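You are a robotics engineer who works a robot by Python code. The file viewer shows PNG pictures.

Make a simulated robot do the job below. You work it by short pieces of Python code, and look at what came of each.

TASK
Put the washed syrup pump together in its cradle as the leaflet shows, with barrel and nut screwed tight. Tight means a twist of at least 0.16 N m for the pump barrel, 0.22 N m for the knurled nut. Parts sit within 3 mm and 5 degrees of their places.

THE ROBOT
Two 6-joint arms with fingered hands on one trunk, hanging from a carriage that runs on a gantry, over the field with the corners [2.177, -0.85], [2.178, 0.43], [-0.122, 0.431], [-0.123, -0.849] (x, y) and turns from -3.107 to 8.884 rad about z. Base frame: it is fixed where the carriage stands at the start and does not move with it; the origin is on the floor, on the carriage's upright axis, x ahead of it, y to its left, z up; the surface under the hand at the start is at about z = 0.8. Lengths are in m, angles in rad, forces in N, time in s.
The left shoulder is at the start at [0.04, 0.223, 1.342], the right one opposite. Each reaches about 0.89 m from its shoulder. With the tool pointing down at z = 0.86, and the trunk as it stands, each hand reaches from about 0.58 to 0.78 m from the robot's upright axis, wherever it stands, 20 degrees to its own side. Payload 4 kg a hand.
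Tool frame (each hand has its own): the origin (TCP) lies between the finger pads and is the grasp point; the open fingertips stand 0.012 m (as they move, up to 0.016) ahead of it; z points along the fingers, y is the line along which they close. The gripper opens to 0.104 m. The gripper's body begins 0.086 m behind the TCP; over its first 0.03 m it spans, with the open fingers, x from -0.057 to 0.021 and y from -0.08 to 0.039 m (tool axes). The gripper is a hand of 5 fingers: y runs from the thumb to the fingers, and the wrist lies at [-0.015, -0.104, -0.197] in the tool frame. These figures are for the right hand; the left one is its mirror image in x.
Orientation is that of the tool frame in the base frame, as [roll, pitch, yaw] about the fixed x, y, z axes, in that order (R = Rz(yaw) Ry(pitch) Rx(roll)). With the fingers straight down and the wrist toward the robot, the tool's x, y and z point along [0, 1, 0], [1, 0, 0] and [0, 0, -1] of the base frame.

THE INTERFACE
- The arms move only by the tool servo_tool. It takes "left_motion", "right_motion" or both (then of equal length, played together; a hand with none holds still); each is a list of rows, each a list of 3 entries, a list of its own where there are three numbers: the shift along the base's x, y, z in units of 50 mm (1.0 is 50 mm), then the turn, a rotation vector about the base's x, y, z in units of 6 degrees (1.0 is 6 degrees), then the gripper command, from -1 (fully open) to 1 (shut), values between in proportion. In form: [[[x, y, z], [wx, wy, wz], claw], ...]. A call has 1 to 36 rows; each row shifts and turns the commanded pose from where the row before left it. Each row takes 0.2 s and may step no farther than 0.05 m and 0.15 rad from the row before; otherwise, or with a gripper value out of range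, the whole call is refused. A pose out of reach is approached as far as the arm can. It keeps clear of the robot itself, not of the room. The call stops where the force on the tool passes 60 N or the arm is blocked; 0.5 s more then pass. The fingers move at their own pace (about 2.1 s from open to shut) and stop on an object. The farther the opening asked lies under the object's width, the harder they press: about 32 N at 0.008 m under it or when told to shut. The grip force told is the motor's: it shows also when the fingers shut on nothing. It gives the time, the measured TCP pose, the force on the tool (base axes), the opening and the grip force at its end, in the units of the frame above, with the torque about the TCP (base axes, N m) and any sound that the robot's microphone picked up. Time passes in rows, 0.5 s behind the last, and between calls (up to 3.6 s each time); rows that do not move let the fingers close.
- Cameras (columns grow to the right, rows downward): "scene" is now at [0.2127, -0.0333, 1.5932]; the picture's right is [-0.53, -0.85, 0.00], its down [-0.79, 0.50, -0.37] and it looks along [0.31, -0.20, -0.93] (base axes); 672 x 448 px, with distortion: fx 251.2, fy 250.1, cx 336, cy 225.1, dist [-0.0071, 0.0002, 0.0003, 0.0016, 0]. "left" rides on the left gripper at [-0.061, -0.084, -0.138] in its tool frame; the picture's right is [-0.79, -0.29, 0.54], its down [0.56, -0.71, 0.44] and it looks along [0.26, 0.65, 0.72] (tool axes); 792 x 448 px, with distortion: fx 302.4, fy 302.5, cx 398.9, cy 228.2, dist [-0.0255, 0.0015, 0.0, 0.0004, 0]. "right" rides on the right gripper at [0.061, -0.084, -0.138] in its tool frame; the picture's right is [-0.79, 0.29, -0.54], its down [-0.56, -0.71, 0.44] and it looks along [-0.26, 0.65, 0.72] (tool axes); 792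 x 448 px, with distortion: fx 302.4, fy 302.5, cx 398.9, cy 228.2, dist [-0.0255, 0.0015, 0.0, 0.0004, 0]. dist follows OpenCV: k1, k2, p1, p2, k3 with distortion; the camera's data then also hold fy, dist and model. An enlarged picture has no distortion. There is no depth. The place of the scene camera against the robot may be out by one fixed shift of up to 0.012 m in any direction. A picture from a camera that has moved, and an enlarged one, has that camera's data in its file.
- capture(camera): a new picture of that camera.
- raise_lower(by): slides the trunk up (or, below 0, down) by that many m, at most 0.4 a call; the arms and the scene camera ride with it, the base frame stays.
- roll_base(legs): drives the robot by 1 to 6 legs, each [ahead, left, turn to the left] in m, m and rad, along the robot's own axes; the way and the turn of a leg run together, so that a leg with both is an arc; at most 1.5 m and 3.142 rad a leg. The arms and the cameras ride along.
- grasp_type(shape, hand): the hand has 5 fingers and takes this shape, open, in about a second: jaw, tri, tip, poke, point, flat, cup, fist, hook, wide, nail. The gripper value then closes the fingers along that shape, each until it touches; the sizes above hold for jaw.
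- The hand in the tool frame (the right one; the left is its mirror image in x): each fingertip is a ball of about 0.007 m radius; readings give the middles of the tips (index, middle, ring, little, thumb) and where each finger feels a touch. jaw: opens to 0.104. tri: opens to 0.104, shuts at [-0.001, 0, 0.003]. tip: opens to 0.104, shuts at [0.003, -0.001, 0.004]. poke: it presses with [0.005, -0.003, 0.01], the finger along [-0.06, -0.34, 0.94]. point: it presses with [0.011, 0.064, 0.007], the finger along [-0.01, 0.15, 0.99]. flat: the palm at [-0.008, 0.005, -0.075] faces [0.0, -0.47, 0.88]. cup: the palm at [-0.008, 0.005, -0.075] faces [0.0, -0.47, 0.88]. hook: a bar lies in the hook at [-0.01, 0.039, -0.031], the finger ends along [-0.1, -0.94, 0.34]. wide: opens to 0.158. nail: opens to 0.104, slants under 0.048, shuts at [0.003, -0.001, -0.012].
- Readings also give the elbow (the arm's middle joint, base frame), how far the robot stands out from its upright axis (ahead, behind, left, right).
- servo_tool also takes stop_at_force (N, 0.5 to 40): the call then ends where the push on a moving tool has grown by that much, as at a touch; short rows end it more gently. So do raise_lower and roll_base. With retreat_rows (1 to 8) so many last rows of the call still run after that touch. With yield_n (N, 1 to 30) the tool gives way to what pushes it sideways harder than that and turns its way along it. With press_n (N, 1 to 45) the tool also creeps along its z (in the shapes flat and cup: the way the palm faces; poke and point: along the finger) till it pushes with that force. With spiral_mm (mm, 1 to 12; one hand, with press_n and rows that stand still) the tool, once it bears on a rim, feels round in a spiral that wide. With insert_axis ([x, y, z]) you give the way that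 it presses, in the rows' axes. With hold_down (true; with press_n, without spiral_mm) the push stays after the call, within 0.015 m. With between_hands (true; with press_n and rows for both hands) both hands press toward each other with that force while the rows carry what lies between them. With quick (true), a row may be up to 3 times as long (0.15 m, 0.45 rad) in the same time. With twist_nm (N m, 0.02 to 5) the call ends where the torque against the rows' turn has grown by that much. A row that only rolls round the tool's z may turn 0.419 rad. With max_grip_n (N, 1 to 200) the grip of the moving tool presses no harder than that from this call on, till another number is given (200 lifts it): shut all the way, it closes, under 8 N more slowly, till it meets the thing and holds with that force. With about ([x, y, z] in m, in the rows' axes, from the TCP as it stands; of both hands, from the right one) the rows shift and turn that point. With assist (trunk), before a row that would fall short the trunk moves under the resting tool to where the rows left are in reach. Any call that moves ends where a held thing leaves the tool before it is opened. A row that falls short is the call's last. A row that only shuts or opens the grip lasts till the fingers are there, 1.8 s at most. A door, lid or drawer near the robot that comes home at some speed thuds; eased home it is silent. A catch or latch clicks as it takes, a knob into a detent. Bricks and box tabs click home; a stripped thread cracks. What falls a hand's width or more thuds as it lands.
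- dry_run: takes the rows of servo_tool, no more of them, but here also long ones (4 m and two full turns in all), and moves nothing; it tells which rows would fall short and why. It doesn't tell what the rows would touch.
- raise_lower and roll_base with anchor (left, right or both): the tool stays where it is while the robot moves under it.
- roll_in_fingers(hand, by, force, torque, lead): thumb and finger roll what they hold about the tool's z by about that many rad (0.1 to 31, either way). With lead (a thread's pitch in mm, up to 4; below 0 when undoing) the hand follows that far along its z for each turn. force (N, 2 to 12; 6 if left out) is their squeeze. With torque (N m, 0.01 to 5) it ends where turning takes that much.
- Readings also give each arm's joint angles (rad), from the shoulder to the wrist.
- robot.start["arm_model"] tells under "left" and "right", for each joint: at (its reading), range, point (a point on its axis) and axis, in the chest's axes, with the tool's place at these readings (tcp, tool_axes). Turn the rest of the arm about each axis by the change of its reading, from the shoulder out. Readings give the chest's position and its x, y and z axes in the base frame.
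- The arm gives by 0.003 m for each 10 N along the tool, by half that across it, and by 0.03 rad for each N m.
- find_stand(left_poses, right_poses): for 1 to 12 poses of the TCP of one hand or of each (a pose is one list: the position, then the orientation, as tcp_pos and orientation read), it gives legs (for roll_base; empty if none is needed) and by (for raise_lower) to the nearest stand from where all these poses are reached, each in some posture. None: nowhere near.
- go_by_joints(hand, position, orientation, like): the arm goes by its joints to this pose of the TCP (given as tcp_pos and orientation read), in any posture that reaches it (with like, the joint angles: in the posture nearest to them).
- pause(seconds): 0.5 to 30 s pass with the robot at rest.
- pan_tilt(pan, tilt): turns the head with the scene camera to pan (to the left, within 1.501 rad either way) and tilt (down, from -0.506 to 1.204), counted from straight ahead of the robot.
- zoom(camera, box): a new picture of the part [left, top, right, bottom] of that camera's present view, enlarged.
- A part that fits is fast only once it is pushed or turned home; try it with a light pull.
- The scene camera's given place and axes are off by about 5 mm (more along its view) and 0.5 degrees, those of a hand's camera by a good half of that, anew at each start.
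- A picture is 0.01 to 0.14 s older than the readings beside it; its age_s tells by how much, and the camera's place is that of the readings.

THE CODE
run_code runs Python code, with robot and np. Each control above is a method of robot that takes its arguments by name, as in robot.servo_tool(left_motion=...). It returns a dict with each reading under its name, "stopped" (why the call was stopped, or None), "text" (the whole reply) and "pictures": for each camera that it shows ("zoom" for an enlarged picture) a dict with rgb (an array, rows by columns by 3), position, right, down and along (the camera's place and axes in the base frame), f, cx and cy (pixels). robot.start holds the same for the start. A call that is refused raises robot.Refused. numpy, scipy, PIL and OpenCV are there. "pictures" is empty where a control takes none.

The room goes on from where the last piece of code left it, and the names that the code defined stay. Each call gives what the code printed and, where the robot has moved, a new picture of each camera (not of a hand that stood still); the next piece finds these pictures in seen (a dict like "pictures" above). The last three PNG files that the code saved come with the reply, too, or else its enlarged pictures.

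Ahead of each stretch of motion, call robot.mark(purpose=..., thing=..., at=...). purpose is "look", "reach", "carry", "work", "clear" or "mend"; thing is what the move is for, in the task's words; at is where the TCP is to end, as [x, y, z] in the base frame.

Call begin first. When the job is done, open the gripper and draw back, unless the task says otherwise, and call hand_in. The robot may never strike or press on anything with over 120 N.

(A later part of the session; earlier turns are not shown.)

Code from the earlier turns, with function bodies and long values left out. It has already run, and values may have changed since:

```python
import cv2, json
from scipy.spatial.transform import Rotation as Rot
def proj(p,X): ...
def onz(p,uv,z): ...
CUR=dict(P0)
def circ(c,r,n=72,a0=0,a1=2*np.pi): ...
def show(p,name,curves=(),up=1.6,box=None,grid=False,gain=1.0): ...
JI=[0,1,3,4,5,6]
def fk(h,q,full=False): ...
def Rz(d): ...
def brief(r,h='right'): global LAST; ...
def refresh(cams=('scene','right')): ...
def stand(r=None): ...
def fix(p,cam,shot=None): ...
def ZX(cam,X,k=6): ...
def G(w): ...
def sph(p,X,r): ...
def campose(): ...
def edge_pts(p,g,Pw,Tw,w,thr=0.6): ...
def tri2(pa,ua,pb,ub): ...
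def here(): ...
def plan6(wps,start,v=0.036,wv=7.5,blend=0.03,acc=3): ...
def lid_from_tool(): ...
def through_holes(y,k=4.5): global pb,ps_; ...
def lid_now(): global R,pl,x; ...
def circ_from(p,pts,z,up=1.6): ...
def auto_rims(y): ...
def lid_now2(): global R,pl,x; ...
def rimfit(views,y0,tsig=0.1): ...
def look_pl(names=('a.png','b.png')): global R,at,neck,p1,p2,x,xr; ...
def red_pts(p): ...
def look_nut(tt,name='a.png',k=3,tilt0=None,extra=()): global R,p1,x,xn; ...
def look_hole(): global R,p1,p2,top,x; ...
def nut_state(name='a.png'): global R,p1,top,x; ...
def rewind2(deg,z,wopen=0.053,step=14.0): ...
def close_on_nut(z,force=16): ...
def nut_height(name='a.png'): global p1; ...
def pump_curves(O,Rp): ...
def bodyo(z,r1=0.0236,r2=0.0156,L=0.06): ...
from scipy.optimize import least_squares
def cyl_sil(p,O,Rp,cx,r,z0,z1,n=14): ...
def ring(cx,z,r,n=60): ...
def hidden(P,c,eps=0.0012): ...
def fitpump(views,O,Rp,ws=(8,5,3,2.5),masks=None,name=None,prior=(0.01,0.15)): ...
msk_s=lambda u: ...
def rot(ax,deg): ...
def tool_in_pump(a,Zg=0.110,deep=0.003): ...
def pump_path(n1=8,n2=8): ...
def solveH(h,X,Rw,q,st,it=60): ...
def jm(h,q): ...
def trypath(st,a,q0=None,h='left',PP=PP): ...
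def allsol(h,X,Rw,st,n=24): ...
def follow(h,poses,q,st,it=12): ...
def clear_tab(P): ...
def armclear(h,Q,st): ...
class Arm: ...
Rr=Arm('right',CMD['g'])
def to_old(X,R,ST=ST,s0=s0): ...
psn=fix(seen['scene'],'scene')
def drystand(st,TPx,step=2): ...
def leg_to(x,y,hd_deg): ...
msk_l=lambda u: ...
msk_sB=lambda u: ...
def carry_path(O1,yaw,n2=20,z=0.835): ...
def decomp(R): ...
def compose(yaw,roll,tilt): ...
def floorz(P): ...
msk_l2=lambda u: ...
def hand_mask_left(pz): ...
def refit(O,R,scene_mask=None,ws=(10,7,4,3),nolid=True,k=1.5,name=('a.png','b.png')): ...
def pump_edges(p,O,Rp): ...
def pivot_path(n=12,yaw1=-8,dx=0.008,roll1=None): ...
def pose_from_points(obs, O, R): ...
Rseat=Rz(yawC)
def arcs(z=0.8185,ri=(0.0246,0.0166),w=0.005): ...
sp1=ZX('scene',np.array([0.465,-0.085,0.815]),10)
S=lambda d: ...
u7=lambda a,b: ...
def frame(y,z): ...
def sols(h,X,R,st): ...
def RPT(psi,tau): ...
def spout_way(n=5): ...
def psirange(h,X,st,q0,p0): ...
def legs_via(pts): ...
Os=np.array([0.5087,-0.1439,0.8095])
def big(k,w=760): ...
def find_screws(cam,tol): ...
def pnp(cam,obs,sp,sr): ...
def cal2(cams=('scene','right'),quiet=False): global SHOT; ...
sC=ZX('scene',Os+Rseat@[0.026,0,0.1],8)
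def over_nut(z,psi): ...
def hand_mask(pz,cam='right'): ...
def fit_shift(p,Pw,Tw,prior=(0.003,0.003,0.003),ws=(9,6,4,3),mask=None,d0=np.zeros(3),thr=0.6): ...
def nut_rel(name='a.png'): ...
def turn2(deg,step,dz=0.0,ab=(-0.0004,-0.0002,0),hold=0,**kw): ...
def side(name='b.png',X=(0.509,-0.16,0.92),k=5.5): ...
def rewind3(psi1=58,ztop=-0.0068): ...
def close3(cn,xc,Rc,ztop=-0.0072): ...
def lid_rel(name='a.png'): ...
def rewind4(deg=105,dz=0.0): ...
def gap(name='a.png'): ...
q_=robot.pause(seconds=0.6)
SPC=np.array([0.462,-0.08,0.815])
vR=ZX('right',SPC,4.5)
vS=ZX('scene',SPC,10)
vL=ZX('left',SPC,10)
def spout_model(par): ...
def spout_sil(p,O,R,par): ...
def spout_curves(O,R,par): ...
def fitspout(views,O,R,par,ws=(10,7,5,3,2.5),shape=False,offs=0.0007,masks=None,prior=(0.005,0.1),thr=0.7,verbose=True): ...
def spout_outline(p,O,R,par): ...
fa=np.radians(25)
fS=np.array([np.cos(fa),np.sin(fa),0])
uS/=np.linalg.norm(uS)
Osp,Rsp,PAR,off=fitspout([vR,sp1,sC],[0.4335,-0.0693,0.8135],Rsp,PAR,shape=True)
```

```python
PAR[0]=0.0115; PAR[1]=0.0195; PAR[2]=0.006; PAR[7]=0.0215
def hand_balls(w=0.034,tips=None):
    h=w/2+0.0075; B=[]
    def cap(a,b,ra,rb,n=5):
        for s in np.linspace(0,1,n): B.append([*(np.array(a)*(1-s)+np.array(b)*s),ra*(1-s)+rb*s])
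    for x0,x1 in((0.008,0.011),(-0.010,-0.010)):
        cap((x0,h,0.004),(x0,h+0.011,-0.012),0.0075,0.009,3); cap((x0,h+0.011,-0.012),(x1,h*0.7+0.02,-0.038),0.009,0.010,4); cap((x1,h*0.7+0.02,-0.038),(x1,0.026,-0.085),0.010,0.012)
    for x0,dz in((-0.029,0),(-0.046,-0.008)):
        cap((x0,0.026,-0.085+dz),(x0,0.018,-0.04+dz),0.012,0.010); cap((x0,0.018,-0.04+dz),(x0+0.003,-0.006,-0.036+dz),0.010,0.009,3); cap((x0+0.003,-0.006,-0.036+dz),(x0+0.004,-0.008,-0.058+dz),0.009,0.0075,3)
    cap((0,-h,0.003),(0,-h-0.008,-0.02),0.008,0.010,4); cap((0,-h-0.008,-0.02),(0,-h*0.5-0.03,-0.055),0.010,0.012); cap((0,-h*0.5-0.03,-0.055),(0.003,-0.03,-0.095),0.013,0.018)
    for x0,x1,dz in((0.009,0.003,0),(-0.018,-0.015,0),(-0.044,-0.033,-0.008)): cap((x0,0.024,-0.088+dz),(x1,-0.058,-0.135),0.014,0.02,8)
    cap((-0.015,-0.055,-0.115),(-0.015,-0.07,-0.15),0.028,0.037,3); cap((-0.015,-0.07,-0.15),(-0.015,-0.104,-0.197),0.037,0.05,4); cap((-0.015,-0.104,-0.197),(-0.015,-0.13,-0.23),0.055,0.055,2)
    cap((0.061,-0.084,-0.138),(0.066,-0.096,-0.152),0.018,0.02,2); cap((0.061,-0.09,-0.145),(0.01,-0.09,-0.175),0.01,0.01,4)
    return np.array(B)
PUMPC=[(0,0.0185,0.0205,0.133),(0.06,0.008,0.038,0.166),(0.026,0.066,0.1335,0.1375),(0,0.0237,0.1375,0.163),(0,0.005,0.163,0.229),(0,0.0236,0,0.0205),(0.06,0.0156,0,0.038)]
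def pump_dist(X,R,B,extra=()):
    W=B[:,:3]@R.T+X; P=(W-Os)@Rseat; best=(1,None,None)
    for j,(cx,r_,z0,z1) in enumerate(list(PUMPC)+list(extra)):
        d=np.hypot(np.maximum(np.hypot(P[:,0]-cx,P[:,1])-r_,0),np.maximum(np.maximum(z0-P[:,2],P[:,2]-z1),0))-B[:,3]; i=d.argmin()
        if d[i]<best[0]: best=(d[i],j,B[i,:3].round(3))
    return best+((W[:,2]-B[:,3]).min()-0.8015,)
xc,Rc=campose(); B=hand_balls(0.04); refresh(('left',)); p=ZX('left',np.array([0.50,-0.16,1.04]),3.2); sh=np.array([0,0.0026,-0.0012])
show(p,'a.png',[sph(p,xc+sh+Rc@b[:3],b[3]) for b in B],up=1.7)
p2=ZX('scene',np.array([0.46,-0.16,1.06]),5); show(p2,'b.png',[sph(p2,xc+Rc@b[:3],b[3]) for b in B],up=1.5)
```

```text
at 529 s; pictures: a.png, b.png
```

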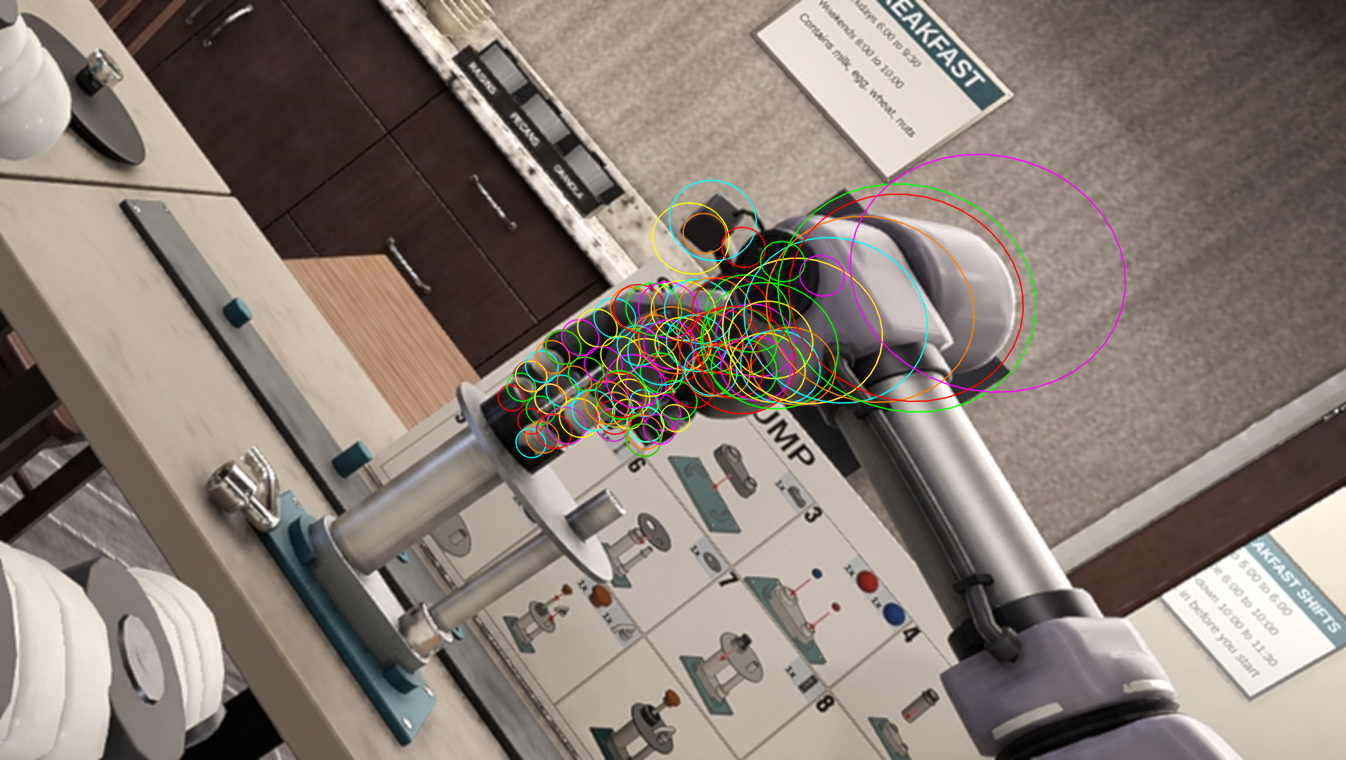

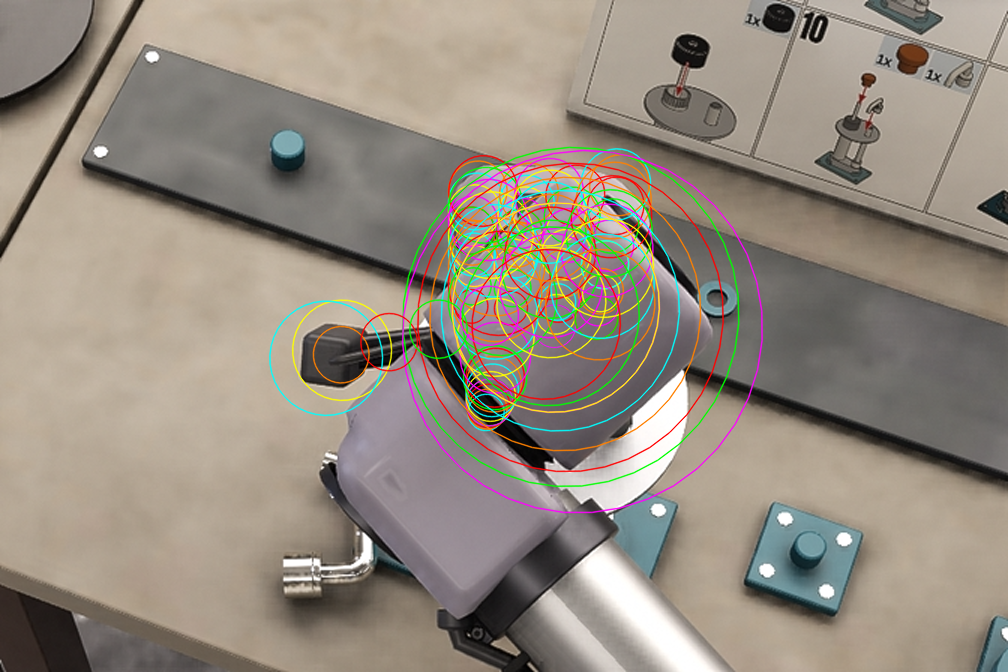

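```python
fa=np.radians(24.5); fS=np.array([np.cos(fa),np.sin(fa),0]); uS=np.array([np.sin(fa),-np.cos(fa),0.055]); uS/=np.linalg.norm(uS); Rsp=np.stack([fS,np.cross(uS,fS),uS],1); Osp=np.array([0.4340,-0.0688,0.8133])
nS=np.cross(fS,uS); print(nS)
def grip_in_spout(lean=7,pitch=0,ug=0.0097,deep=0.001):
    # spout frame: x forward, z up, y = z x x = -n
    a=np.radians(lean); z=np.array([np.sin(a),-np.cos(a),0]); y=np.array([np.cos(a),np.sin(a),0]); R=frame(y,z)@rot([0,1,0],pitch)
    return np.array([0,0,ug])-R@[0,0,0.0037-0.0018-deep],R
st=stand(); qn=np.array(LAST['right_joint angles']); B=hand_balls(0.034)
RFS=frame([0,-1,0],[0,0,1]); print(RFS)   # seated spout: forward = -x
OFS=np.array([0.5078,-0.2038,0.9755-0.0150])
for lean in(0,4,7,10):
    tS,RS=grip_in_spout(lean); Xk,Rk=Osp+Rsp@tS,Rsp@RS; Xf,Rf=OFS+RFS@tS,RFS@RS
    q,e=solveH('right',Xk,Rk,qn,st,60); q2,e2=solveH('right',Xf,Rf,np.array([0.0,0.7,0,1.0,2.4,-1.6,2.7]),st,60); q3,e3=solveH('right',Xf+[0,0,0.04],Rf,q2,st,60)
    print(lean,'pick',Xk.round(4),[np.round(v,4) for v in pump_dist(Xk,Rk,B)],q[JI].round(2),round(e,4),'\n    final',[np.round(v,4) for v in pump_dist(Xf,Rf,hand_balls(0.016)[3:])],q2[JI].round(2),round(e2,4),q3[JI].round(2),round(e3,4))
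```

```text
[ 0.0228 -0.05   -0.9985]
[[-1.  0.  0.]
 [ 0. -1.  0.]
 [ 0.  0.  1.]]
0 pick [ 0.438  -0.0776  0.8147] [np.float64(0.0095), np.int64(2), array([-0.041,  0.001, -0.107]), np.float64(0.0013)] [ 0.23 -0.08  0.98 -0.71 -0.83  1.06] 0.0 
    final [np.float64(-0.0012), np.int64(1), array([ 0.   , -0.016,  0.003]), np.float64(0.0827)] [ 0.16  0.71  0.79  2.33 -1.63  2.71] 0.0 [ 0.02  0.81  1.04  2.47 -1.5   2.8 ] 0.0
4 pick [ 0.4379 -0.0776  0.8147] [np.float64(0.0114), np.int64(2), array([-0.041,  0.001, -0.107]), np.float64(0.0005)] [ 0.2  -0.09  0.97 -0.83 -0.78  1.15] 0.0 
    final [np.float64(-0.0012), np.int64(1), array([ 0.   , -0.016,  0.003]), np.float64(0.0827)] [ 0.27  0.69  0.64  2.23 -1.76  2.68] 0.0 [ 0.1   0.79  0.96  2.4  -1.61  2.81] 0.0
7 pick [ 0.4379 -0.0776  0.8147] [np.float64(0.0133), np.int64(2), array([-0.042,  0.012, -0.102]), np.float64(-0.0007)] [ 0.18 -0.09  0.96 -0.93 -0.74  1.24] 0.0 
    final [np.float64(-0.0012), np.int64(1), array([ 0.   , -0.016,  0.003]), np.float64(0.0827)] [ 0.41  0.67  0.44  2.1  -1.87  2.62] 0.0001 [ 0.16  0.77  0.89  2.34 -1.7   2.81] 0.0
10 pick [ 0.4379 -0.0776  0.8147] [np.float64(0.0144), np.int64(2), array([-0.042,  0.012, -0.102]), np.float64(-0.002)] [ 0.17 -0.09  0.94 -1.03 -0.7   1.34] 0.0 
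    final [np.float64(-0.0012), np.int64(1), array([ 0.   , -0.016,  0.003]), np.float64(0.0827)] [ 0.51  0.65  0.31  2.   -1.97  2.57] 0.0222 [ 0.88  0.67  0.03  1.68 -2.01  2.33] 0.0963
at 529 s; pictures: none, as the robot has not moved
```

```python
tS,RS=grip_in_spout(3,deep=0.0005); Xk,Rk=Osp+Rsp@tS,Rsp@RS; uh=np.array([uS[0],uS[1],0]); uh/=np.linalg.norm(uh)
xc,Rc=here()
W=[(np.array([xc[0],xc[1],1.075]),Rc),(Xk-0.035*uh+[0,0,0.23],Rk),(Xk-0.035*uh+[0,0,0.06],Rk),(Xk-0.012*uh+[0,0,0.028],Rk)]
P,fr=plan6(W,(xc,Rc),0.03,6,[0.02,0.04,0.02]); 
for (X,R),f in zip(P,fr): d=pump_dist(X,R,hand_balls(0.058 if f<0.45 else 0.04)); print(X.round(3),'%.2f clear %.1f part %d'%(f,d[0]*1000,d[1]),d[2])
print(Rr.fly(W,v=0.03,wv=6,blend=[0.02,0.04,0.02],dry=True))
```

```text
[ 0.507 -0.143  0.972] 0.02 clear 4.9 part 3 [-0.01   0.037  0.004]
[ 0.507 -0.143  0.989] 0.06 clear 9.9 part 3 [-0.01   0.037  0.004]
[ 0.507 -0.143  1.013] 0.11 clear 13.9 part 4 [-0.026 -0.006 -0.036]
[ 0.507 -0.143  1.041] 0.18 clear 23.6 part 4 [-0.01   0.037  0.004]
[ 0.504 -0.14   1.068] 0.24 clear 31.3 part 4 [-0.01   0.037  0.004]
[ 0.487 -0.119  1.068] 0.31 clear 30.0 part 4 [-0.01   0.037  0.004]
[ 0.469 -0.098  1.061] 0.38 clear 41.5 part 4 [-0.01   0.037  0.004]
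[ 0.451 -0.077  1.055] 0.44 clear 63.1 part 4 [-0.01   0.037  0.004]
[ 0.434 -0.058  1.044] 0.51 clear 74.2 part 4 [-0.046  0.018 -0.048]
[ 0.425 -0.047  1.02 ] 0.57 clear 74.2 part 4 [-0.046  0.018 -0.048]
[ 0.423 -0.046  0.992] 0.64 clear 69.4 part 4 [-0.046  0.018 -0.048]
[ 0.423 -0.046  0.964] 0.70 clear 64.2 part 3 [-0.046  0.018 -0.048]
[ 0.423 -0.046  0.936] 0.77 clear 46.4 part 2 [-0.046  0.018 -0.048]
[ 0.423 -0.046  0.908] 0.84 clear 31.4 part 2 [-0.046  0.018 -0.048]
[ 0.424 -0.048  0.88 ] 0.90 clear 27.7 part 2 [-0.046  0.02  -0.059]
[ 0.428 -0.055  0.86 ] 0.95 clear 19.0 part 2 [-0.046  0.024 -0.082]
[ 0.431 -0.063  0.849] 0.98 clear 10.9 part 2 [-0.046  0.026 -0.093]
[ 0.433 -0.067  0.843] 1.00 clear 7.0 part 2 [-0.046  0.026 -0.093]
18 rows right hand would fall short: row 10 (row 10: the arm would meet the robot's body; short by 0.027 m and 0.017 rad; another posture of the arm reaches the last pose; with assist the robot looks for a place from which the rows are in reach)
False
at 529 s; pictures: scene
```

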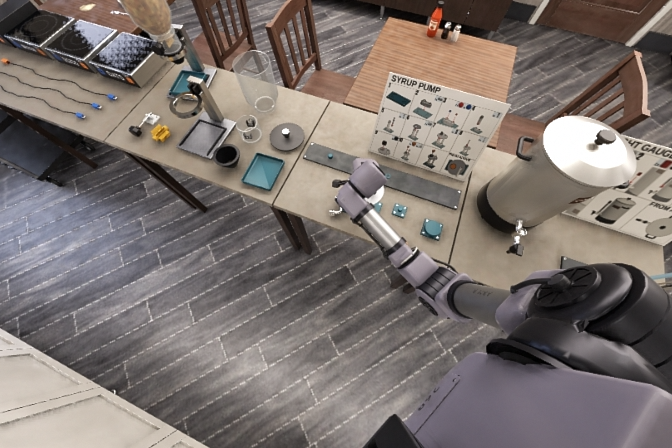

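```python
def dpath(W,start,v=0.03,wv=6,blend=0.02,w=0.04,verbose=False,extra=(),Bx=None):
    P,fr=plan6(W,start,v,wv,blend); D=[pump_dist(X,R,hand_balls(w) if Bx is None else Bx,extra) for X,R in P]
    if verbose:
        for (X,R),d in zip(P,D): print(X.round(3),'clear %.1f part %d table %.1f'%(d[0]*1000,d[1],d[3]*1000),d[2])
    t=robot.dry_run(right_motion=Rr.rows(P,start)[:36])['text'].split('\n')[0]; print(len(P),'rows; min clear',[round(d[0]*1000) for d in D],t[:140]); return P
for mid in([0.455,-0.05,1.0],[0.47,-0.045,1.0],[0.48,-0.04,1.01]):
    W=[(np.array([xc[0],xc[1],1.075]),Rc),(np.array(mid),Rk),(Xk-0.033*uh+[0.005,0,0.07],Rk),(Xk-0.02*uh+[0,0,0.028],Rk),(Xk-0.005*uh+[0,0,0.01],Rk),(Xk,Rk)]
    dpath(W,(xc,Rc),blend=[0.025,0.05,0.02,0.01,0.005])
```

```text
17 rows; min clear [-4, 6, 15, 15, 23, 23, 35, 34, 42, 52, 40, 25, 23, 17, 9, 9, 10] every row is in reach
17 rows; min clear [-4, 6, 15, 15, 24, 26, 33, 34, 44, 50, 39, 25, 23, 17, 9, 9, 10] every row is in reach
17 rows; min clear [-4, 6, 15, 15, 25, 32, 37, 39, 49, 52, 40, 25, 23, 17, 9, 9, 10] every row is in reach
at 529 s; pictures: scene
```

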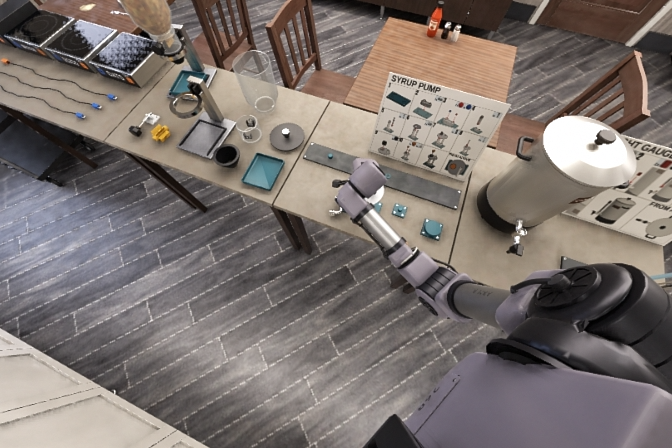

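```python
def spout_balls(tS,RS):
    C=spout_model(PAR)[::2]; B=[[*((c-tS)@RS),0.006] for c in C]+[[*((np.array([0,0,z])-tS)@RS),0.0135] for z in(0.008,0.012)]; return np.array(B)
def carry_way(tS,RS,Xk,Rk,hi=0.032,via=((0.40,-0.09,0.985),(0.395,-0.17,1.02),(0.44,-0.225,1.035))):
    Xf,Rf=OFS+RFS@tS,RFS@RS; X1=Xk-0.033*uh+[0,0,0.085]; st=stand()
    q1,e=solveH('right',X1,Rk,np.array([0.1,0,0,1.3,-0.6,-0.9,1.0]),st,60); q3,e3=solveH('right',Xf+[0,0,hi],Rf,np.array([0.0,0.7,0,1.0,2.4,-1.6,2.7]),st,60)
    H=Rz(st[3]); Rof=lambda s:H@fk('right',q1*(1-s)+q3*s)[1]
    from scipy.interpolate import CubicSpline
    ss=[0,0.25,0.55,0.8,1]; cs=CubicSpline(ss,[X1,*via,Xf+[0,0,hi]],bc_type='natural')
    return [(Xk-0.004*uh+[0,0,0.012],Rk),(Xk-0.022*uh+[0,0,0.03],Rk),(X1,Rk)]+[(cs(s),Rof(s)) for s in np.linspace(0,1,17)[1:-1]]+[(Xf+[0,0,hi],Rf)]
def resample(W,start,v=0.03,wv=7.8,acc=3):
    Q=[start]+W; X=np.array([w[0] for w in Q]); Rs=Rot.from_matrix([w[1] for w in Q]); from scipy.spatial.transform import Slerp
    ds=np.maximum(np.linalg.norm(np.diff(X,axis=0),axis=1)/v,np.degrees((Rs[1:]*Rs[:-1].inv()).magnitude())/wv); s=np.concatenate([[0],np.cumsum(ds+1e-9)]); n=1
    while True:
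        kk=np.arange(n); sp=np.minimum(1,np.minimum((kk+1)/(acc+0.5),(n-kk)/(acc+1.0)))
        if sp.sum()>=s[-1]: break
        n+=1
    si=np.minimum(np.cumsum(sp)/sp.sum()*s[-1],s[-1]); RR=Slerp(s,Rs)(si).as_matrix()
    return [(np.array([np.interp(t,s,X[:,j]) for j in range(3)]),R) for t,R in zip(si,RR)]
def forearm_clear(q,st):
    Wj=fk('right',q,True)[2]@Rz(st[3]).T+st[:3]; Bf=np.array([[*(Wj[4]+(Wj[2]-Wj[4])*s),0.05] for s in np.linspace(0,1,9)])
    urn=np.hypot(Bf[:,0]-0.65,Bf[:,1]+0.70).min()-0.14-0.06
    return pump_dist(np.zeros(3),np.eye(3),Bf)[0],urn
Wc=carry_way(tS,RS,Xk,Rk); P=resample(Wc,(Xk,Rk)); Bx=np.vstack([hand_balls(0.022),spout_balls(tS,RS)]); st=stand()
q0,e=solveH('right',Xk,Rk,qn,st,60); Q=follow('right',P,q0,st,30); print(len(P),len(Q)-1)
for (X,R),q in zip(P,Q[1:]):
    d=pump_dist(X,R,Bx); print(X.round(3),'clear %.0f part %d table %.0f'%(d[0]*1000,d[1],d[3]*1000),'arm %.0f urn %.0f'%tuple(1000*np.array(forearm_clear(q,st))),q[JI].round(2))
rows=Rr.rows([(np.array([xc[0],xc[1],1.075]),Rc),(np.array([0.47,-0.045,1.0]),Rk),(Xk,Rk)]+P[1::2]+[P[-1],(OFS+RFS@tS,RFS@RS)],(xc,Rc)); print(robot.dry_run(right_motion=rows)['text'].split('\n')[0])
```

```text
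33 33
[ 0.437 -0.075  0.823] clear 7 part 2 table 7 arm 82 urn 372 [ 0.2  -0.09  1.01 -0.79 -0.81  1.1 ]
[ 0.433 -0.066  0.836] clear 9 part 2 table 19 arm 95 urn 379 [ 0.21 -0.11  1.04 -0.78 -0.85  1.07]
[ 0.428 -0.055  0.857] clear 19 part 2 table 40 arm 113 urn 387 [ 0.22 -0.13  1.1  -0.77 -0.91  1.02]
[ 0.425 -0.05   0.885] clear 25 part 2 table 69 arm 135 urn 394 [ 0.22 -0.15  1.2  -0.74 -0.99  0.94]
[ 0.422 -0.05   0.907] clear 25 part 2 table 90 arm 143 urn 396 [ 0.22 -0.16  1.29 -0.68 -1.08  0.91]
[ 0.419 -0.055  0.92 ] clear 23 part 2 table 103 arm 139 urn 392 [ 0.22 -0.15  1.38 -0.57 -1.19  0.92]
[ 0.415 -0.061  0.934] clear 24 part 2 table 110 arm 137 urn 386 [ 0.23 -0.13  1.45 -0.47 -1.3   0.97]
[ 0.412 -0.066  0.947] clear 24 part 2 table 117 arm 137 urn 377 [ 0.23 -0.1   1.52 -0.37 -1.41  1.03]
[ 0.408 -0.072  0.958] clear 17 part 2 table 122 arm 137 urn 368 [ 0.23 -0.07  1.58 -0.28 -1.52  1.11]
[ 0.405 -0.078  0.969] clear 12 part 2 table 128 arm 138 urn 356 [ 0.24 -0.04  1.63 -0.18 -1.61  1.2 ]
[ 0.402 -0.085  0.979] clear 10 part 2 table 132 arm 139 urn 342 [ 0.23  0.    1.68 -0.07 -1.7   1.31]
[ 0.399 -0.093  0.987] clear 11 part 2 table 135 arm 139 urn 327 [ 0.23  0.05  1.73  0.04 -1.77  1.44]
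[ 0.397 -0.1    0.994] clear 12 part 2 table 138 arm 139 urn 308 [ 0.21  0.1   1.77  0.17 -1.83  1.58]
[ 0.395 -0.109  0.999] clear 15 part 2 table 140 arm 138 urn 288 [ 0.19  0.16  1.81  0.3  -1.87  1.73]
[ 0.393 -0.118  1.004] clear 21 part 2 table 142 arm 137 urn 264 [ 0.16  0.22  1.85  0.45 -1.89  1.89]
[ 0.392 -0.127  1.007] clear 29 part 2 table 143 arm 136 urn 238 [ 0.13  0.3   1.89  0.61 -1.88  2.05]
[ 0.391 -0.137  1.011] clear 38 part 2 table 146 arm 136 urn 210 [ 0.09  0.38  1.92  0.77 -1.84  2.2 ]
[ 0.392 -0.147  1.014] clear 46 part 2 table 148 arm 138 urn 181 [ 0.04  0.47  1.94  0.92 -1.78  2.35]
[ 0.393 -0.157  1.016] clear 48 part 2 table 152 arm 141 urn 152 [-0.    0.56  1.95  1.08 -1.69  2.47]
[ 0.395 -0.168  1.019] clear 51 part 2 table 156 arm 146 urn 125 [-0.06  0.66  1.96  1.23 -1.59  2.58]
[ 0.398 -0.179  1.023] clear 56 part 2 table 162 arm 153 urn 100 [-0.11  0.75  1.95  1.37 -1.48  2.66]
[ 0.402 -0.189  1.027] clear 62 part 2 table 169 arm 162 urn 78 [-0.17  0.85  1.94  1.52 -1.36  2.71]
[ 0.408 -0.199  1.03 ] clear 67 part 2 table 177 arm 172 urn 61 [-0.22  0.93  1.92  1.68 -1.26  2.73]
[ 0.414 -0.209  1.033] clear 71 part 2 table 185 arm 181 urn 46 [-0.27  1.01  1.88  1.85 -1.18  2.73]
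[ 0.422 -0.216  1.035] clear 72 part 2 table 193 arm 183 urn 38 [-0.29  1.05  1.82  2.   -1.14  2.71]
[ 0.432 -0.222  1.035] clear 72 part 2 table 200 arm 185 urn 34 [-0.3   1.06  1.75  2.14 -1.14  2.69]
[ 0.442 -0.225  1.034] clear 70 part 2 table 202 arm 186 urn 33 [-0.28  1.05  1.66  2.25 -1.18  2.68]
[ 0.455 -0.224  1.03 ] clear 58 part 1 table 199 arm 181 urn 36 [-0.24  1.    1.55  2.31 -1.25  2.7 ]
[ 0.469 -0.221  1.024] clear 45 part 1 table 179 arm 173 urn 42 [-0.17  0.94  1.42  2.36 -1.33  2.73]
[ 0.484 -0.216  1.016] clear 30 part 1 table 154 arm 164 urn 50 [-0.09  0.88  1.26  2.39 -1.42  2.76]
[ 0.496 -0.211  1.009] clear 19 part 1 table 134 arm 157 urn 60 [-0.    0.82  1.11  2.39 -1.51  2.78]
[ 0.504 -0.207  1.005] clear 14 part 1 table 121 arm 152 urn 67 [ 0.06  0.79  1.    2.39 -1.58  2.79]
[ 0.508 -0.205  1.002] clear 11 part 1 table 115 arm 150 urn 71 [ 0.1   0.77  0.94  2.39 -1.61  2.79]
every row is in reach
at 529 s; pictures: scene
```

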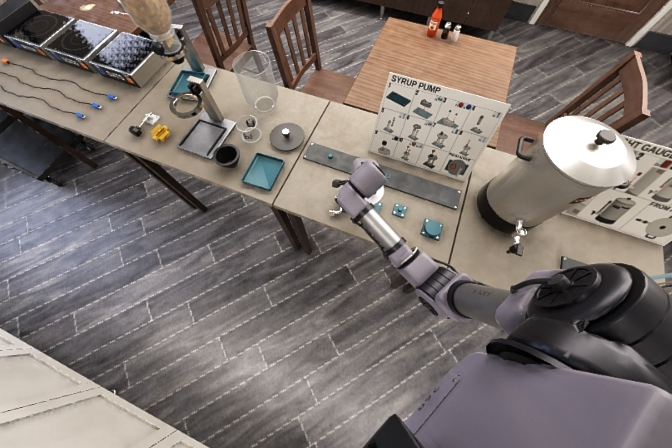

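```python
pc=fix(CUR['scene'],'scene')
for nm,a_,b_ in(('knob',(566,66),(604,137)),('handle',(503,104),(521,147)),('tap',(534,183),(518,248))): print(nm,tri2(psn,a_,pc,b_))
print('rim',[onz(pc,np.array(u,float),1.21).round(3) for u in((543,140),(590,186),(633,165))])
robot.mark(purpose='clear',thing='knurled nut',at=[0.507,-0.143,1.07])
r=Rr.grip(G(0.058),1); assert 'right_touch' not in r['text'] and r['right_width']>0.055
cal2(quiet=True); xc,Rc=here()
robot.mark(purpose='reach',thing='spout',at=[float(v) for v in Xk])
W=[(np.array([xc[0],xc[1],1.078]),Rc),(np.array([0.47,-0.045,1.0]),Rk),(Xk-0.035*uh+[0.005,0,0.07],Rk),(Xk-0.024*uh+[0,0,0.03],Rk)]
r=Rr.fly(W,v=0.028,wv=6,blend=[0.025,0.05,0.02],g=G(0.036),gat=0.45,max_grip_n=14)
cal2(); vR2=ZX('right',Osp+Rsp@[0.02,0,0.02],3.0); show(vR2,'a.png',spout_outline(vR2,Osp,Rsp,PAR),up=1.7); side('b.png',(0.47,-0.12,0.92),4.5)
```

```text
knob (array([ 0.7136, -0.6894,  1.2026]), np.float64(0.0014508539313024195))
handle (array([ 0.7175, -0.5591,  1.1024]), np.float64(0.00414355199037803))
tap (array([ 0.5081, -0.7028,  0.8985]), np.float64(0.008593627807852194))
rim [array([ 0.639, -0.547,  1.21 ]), array([ 0.545, -0.655,  1.21 ]), array([ 0.641, -0.744,  1.21 ])]
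t 530.5 stop None pos [0.508, -0.1436, 0.9647] psi 18.5 zaxis [ 0.003  0.006 -1.   ] F [-0.6, 0.8, 0.6] T [0.01, -0.01, -0.01] w 0.0592 gf 0.1
    right joints allow a turn about the tool's z of: [1.571, -2.793]
    right_mean force: [0.34, -0.26, -0.07]
    tips [[0.0084, 0.0364, 0.0046], [-0.0096, 0.0366, 0.0033], [-0.0261, -0.0075, -0.0561], [-0.0419, -0.0083, -0.0627], [-0.0004, -0.0372, 0.0026]]
tcp by cam [ 0.5071 -0.1424  0.9641] read [ 0.508  -0.1436  0.9647] tool z [ 0.003  0.004 -1.   ] psi 18.5
t 534.4 stop None pos [0.4308, -0.0557, 0.8454] psi 24.7 zaxis [ 0.068 -0.027 -0.997] F [-0.6, 0.1, -0.7] T [0.0, 0.0, 0.0] w 0.036 gf 0.1
    right joints allow a turn about the tool's z of: [1.047, -2.269]
scene [ 0.  -0.   0.1 -0.1 -0.1 -0.3] {'c_fr': 1.0, 'c_nr': 1.2, 'p_fl': 1.3, 'p_fr': 0.9, 'p_nl': 1.0, 'p_nr': 2.3, 's_fl': 0.5, 's_fr': 0.6, 's_nl': 0.4}
right [ 0.1 -0.5  0.2  1.1 -0.1 -0.7] {'p_fl': 0.1}
tcp by cam [ 0.431  -0.0569  0.8439] read [ 0.4308 -0.0557  0.8454] tool z [ 0.069 -0.029 -0.997] psi 24.5
at 534 s; pictures: scene, right, a.png, b.png
```

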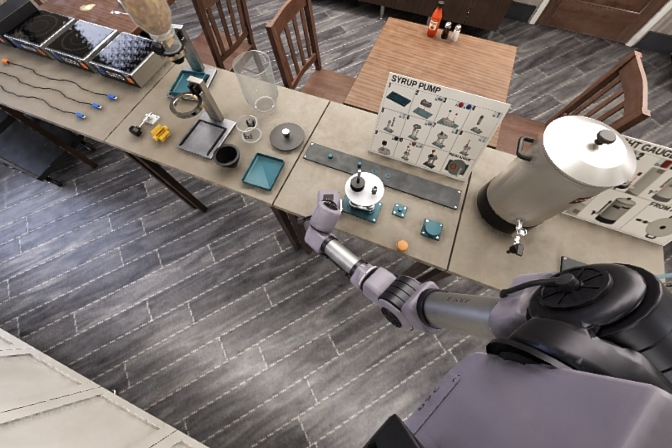

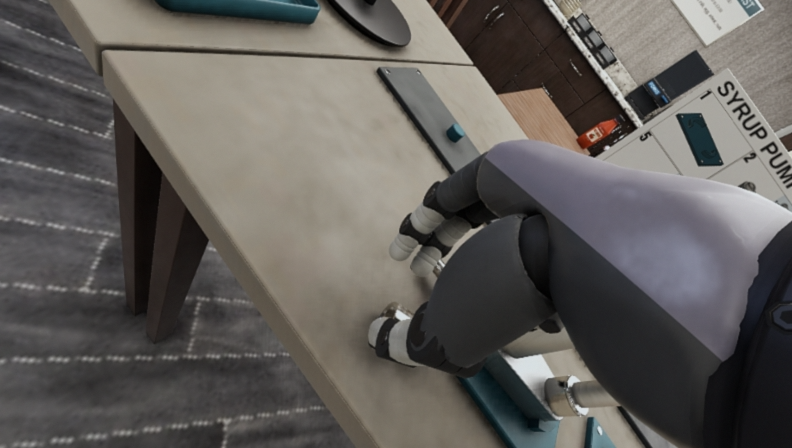

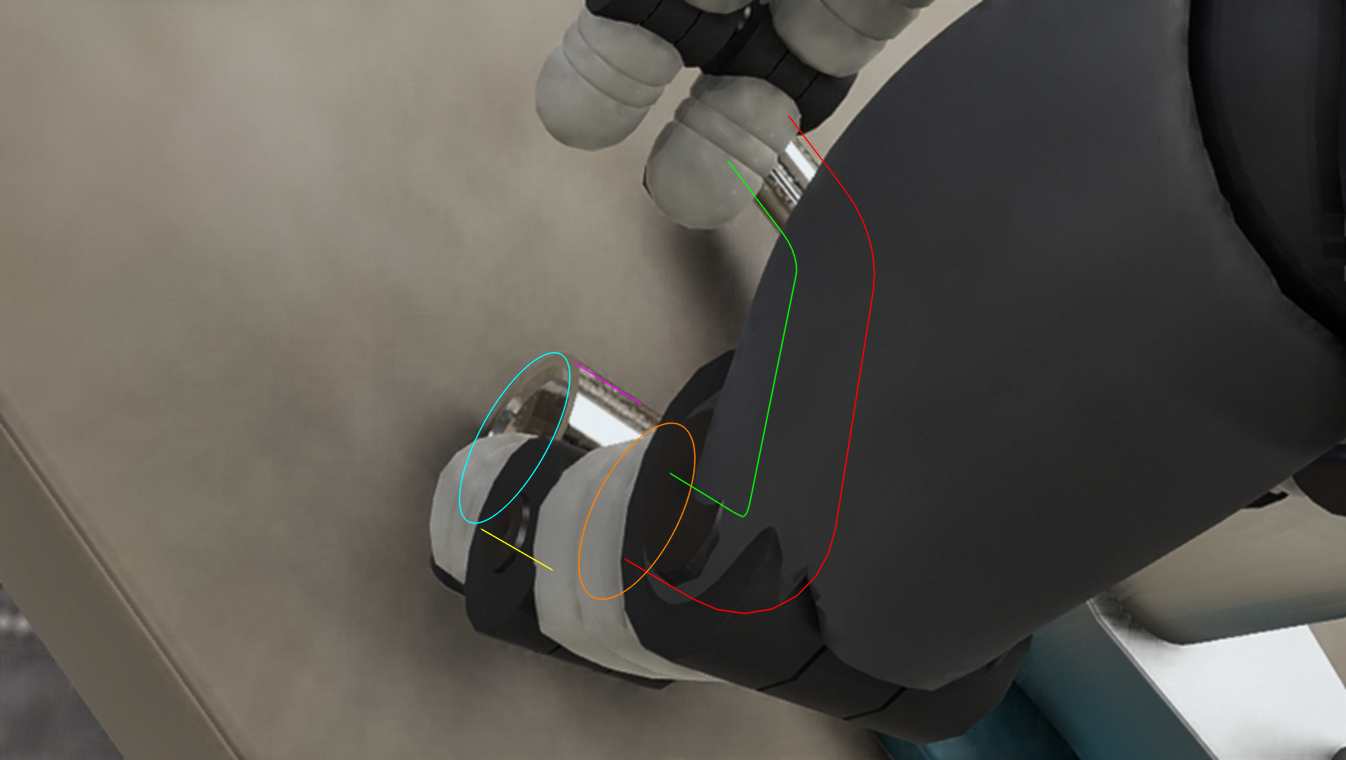

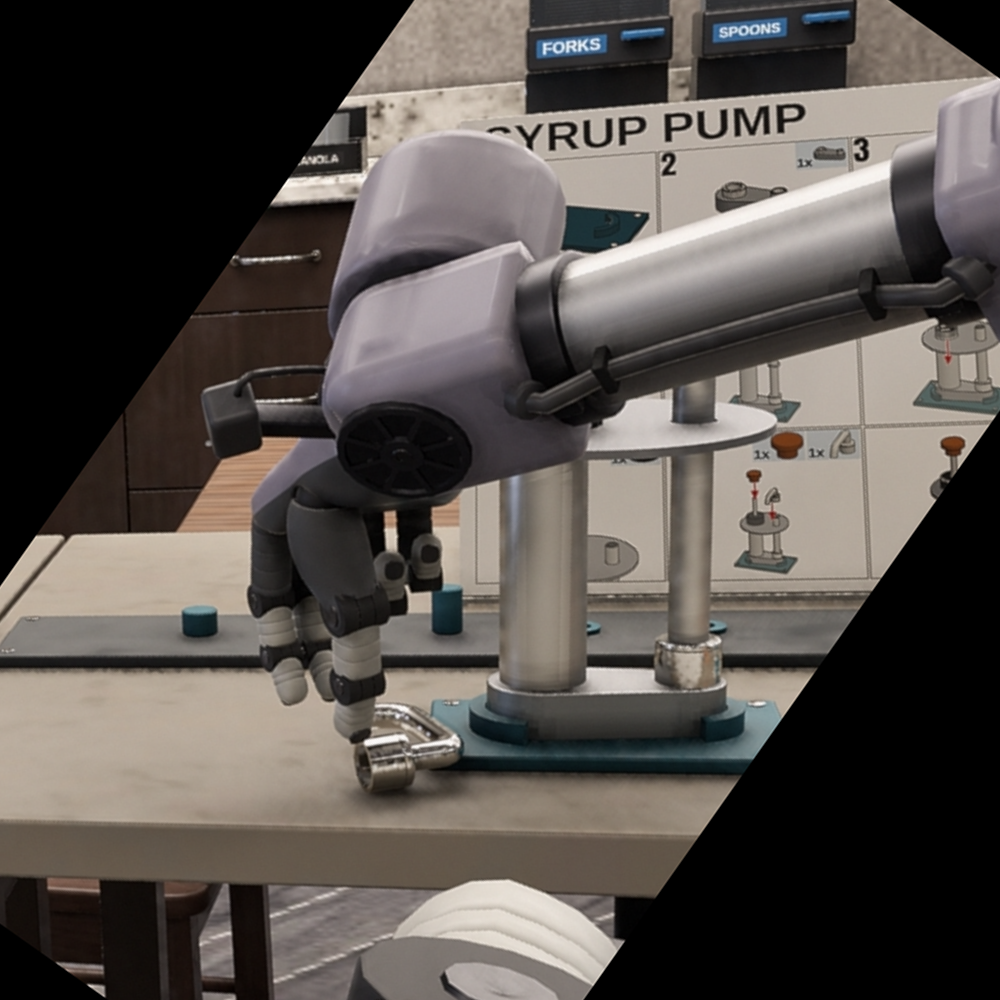

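```python
xc,Rc=campose(); B=hand_balls(0.036); p2=ZX('scene',np.array([0.46,-0.11,0.93]),7); sel=(B[:,0]<-0.025)&(B[:,2]>-0.15)
show(p2,'a.png',[sph(p2,xc+Rc@b[:3],b[3]) for b in B[sel]],up=1.6); show(p2,'b.png',up=1.6)
print(pump_dist(xc,Rc,B))
W=[(Xk-0.01*uh+[0,0,0.008],Rk),(Xk,Rk)]; dpath(W,(xc,Rc),v=0.005,blend=0.01,w=0.036)
```

```text
(np.float64(0.016451298029280165), 2, array([-0.046,  0.026, -0.093]), np.float64(0.030099903101880487))
11 rows; min clear [16, 15, 14, 13, 13, 12, 12, 11, 11, 11, 10] every row is in reach
at 534 s; pictures: scene, a.png, b.png
```

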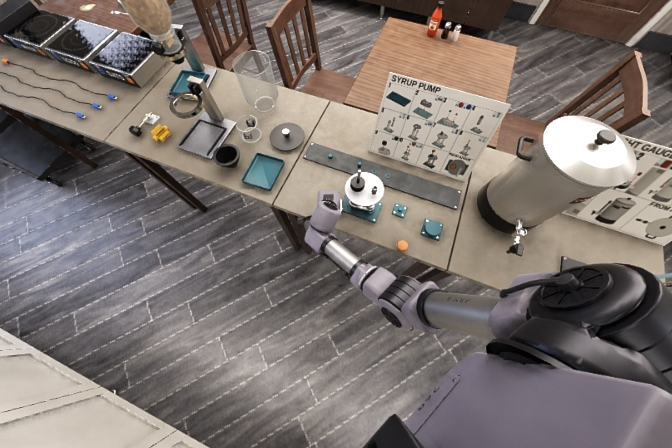

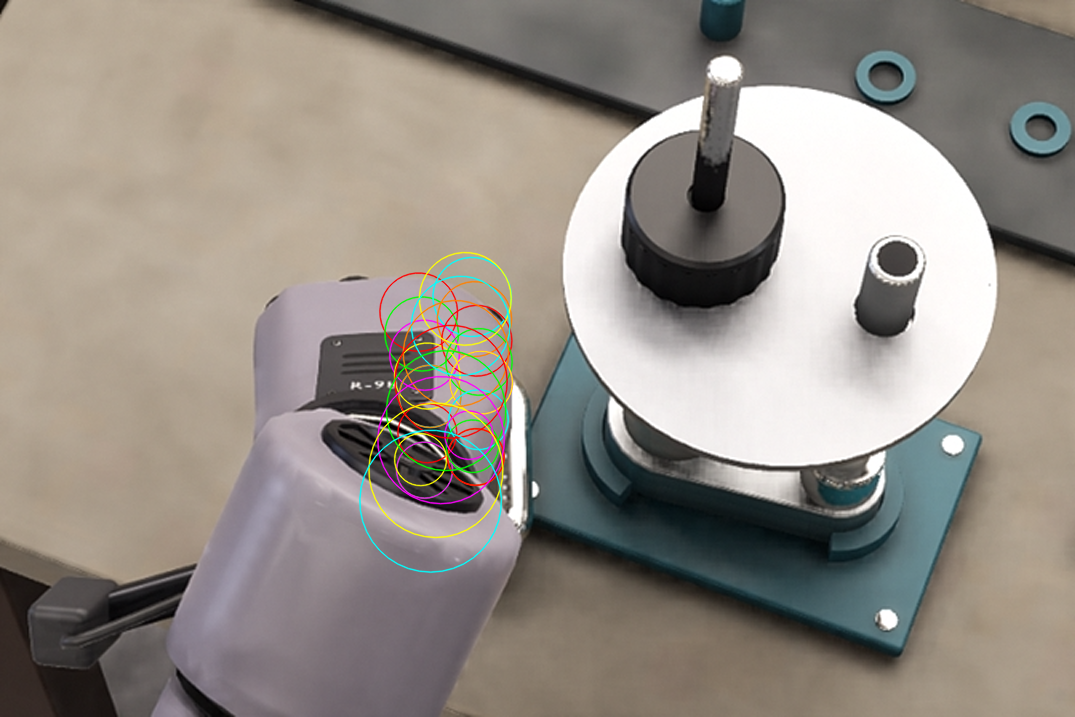

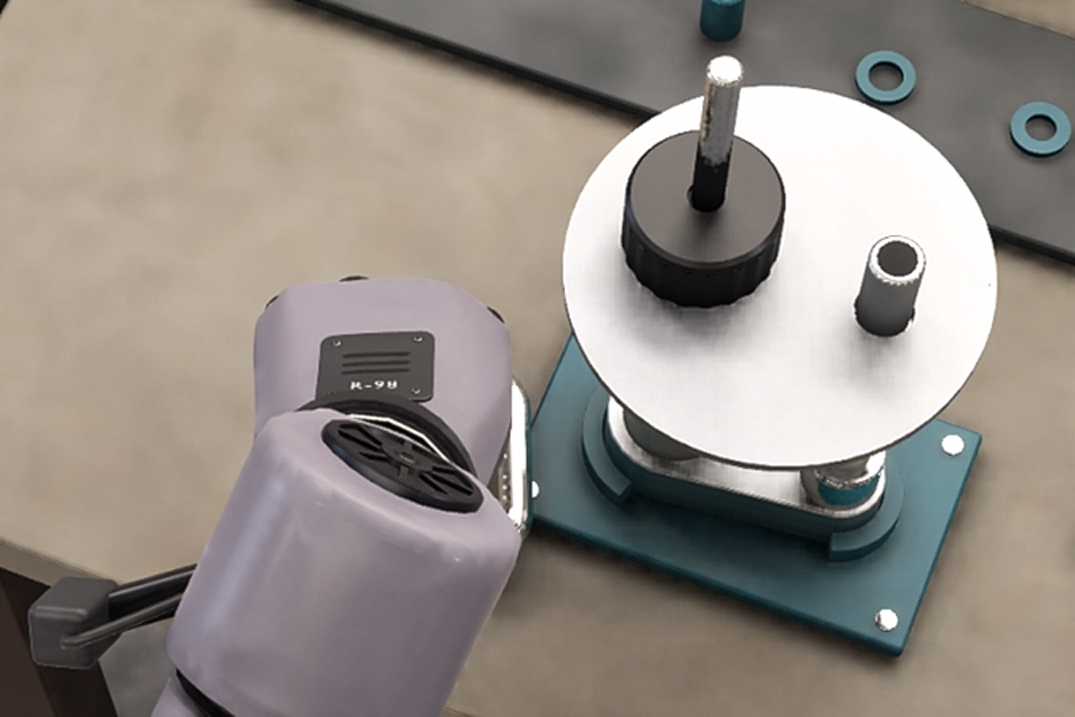

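```python
robot.mark(purpose='reach',thing='spout',at=[float(v) for v in Xk])
r=Rr.fly(W,v=0.006,blend=0.01,acc=2,start=(xc,Rc),stop_at_force=2.5)
cal2(); vR2=ZX('right',Osp+Rsp@[0.012,0,0.012],3.6); show(vR2,'a.png',spout_outline(vR2,Osp,Rsp,PAR),up=1.7); side('b.png',(0.45,-0.09,0.84),8)
xc,Rc=campose(); print('socket mouth in tool',((Osp-xc)@Rc*1000).round(1),'wanted',((-tS)@RS*1000).round(1))
```

```text
t 536.4 stop None pos [0.436, -0.0777, 0.8158] psi 24.7 zaxis [ 0.068 -0.027 -0.997] F [-0.9, -0.9, -0.1] T [-0.03, 0.03, 0.05] w 0.036 gf 0.0
    right joints allow a turn about the tool's z of: [1.047, -2.094]
scene [ 0.1 -0.1  0.   0.  -0.2 -0. ] {'c_fr': 0.9, 'c_nr': 0.7, 'p_fl': 0.6, 'p_fr': 2.1, 'p_nl': 1.3, 'p_nr': 1.2, 's_fl': 1.2, 's_fr': 0.5, 's_nl': 1.1}
right [0. 0. 0. 0. 0. 0.] {}
tcp by cam [ 0.4374 -0.0777  0.8175] read [ 0.436  -0.0777  0.8158] tool z [ 0.07  -0.029 -0.997] psi 24.5
socket mouth in tool [9.7 0.3 3.7] wanted [9.7 0.  1.4]
at 536 s; pictures: scene, right, a.png, b.png
```

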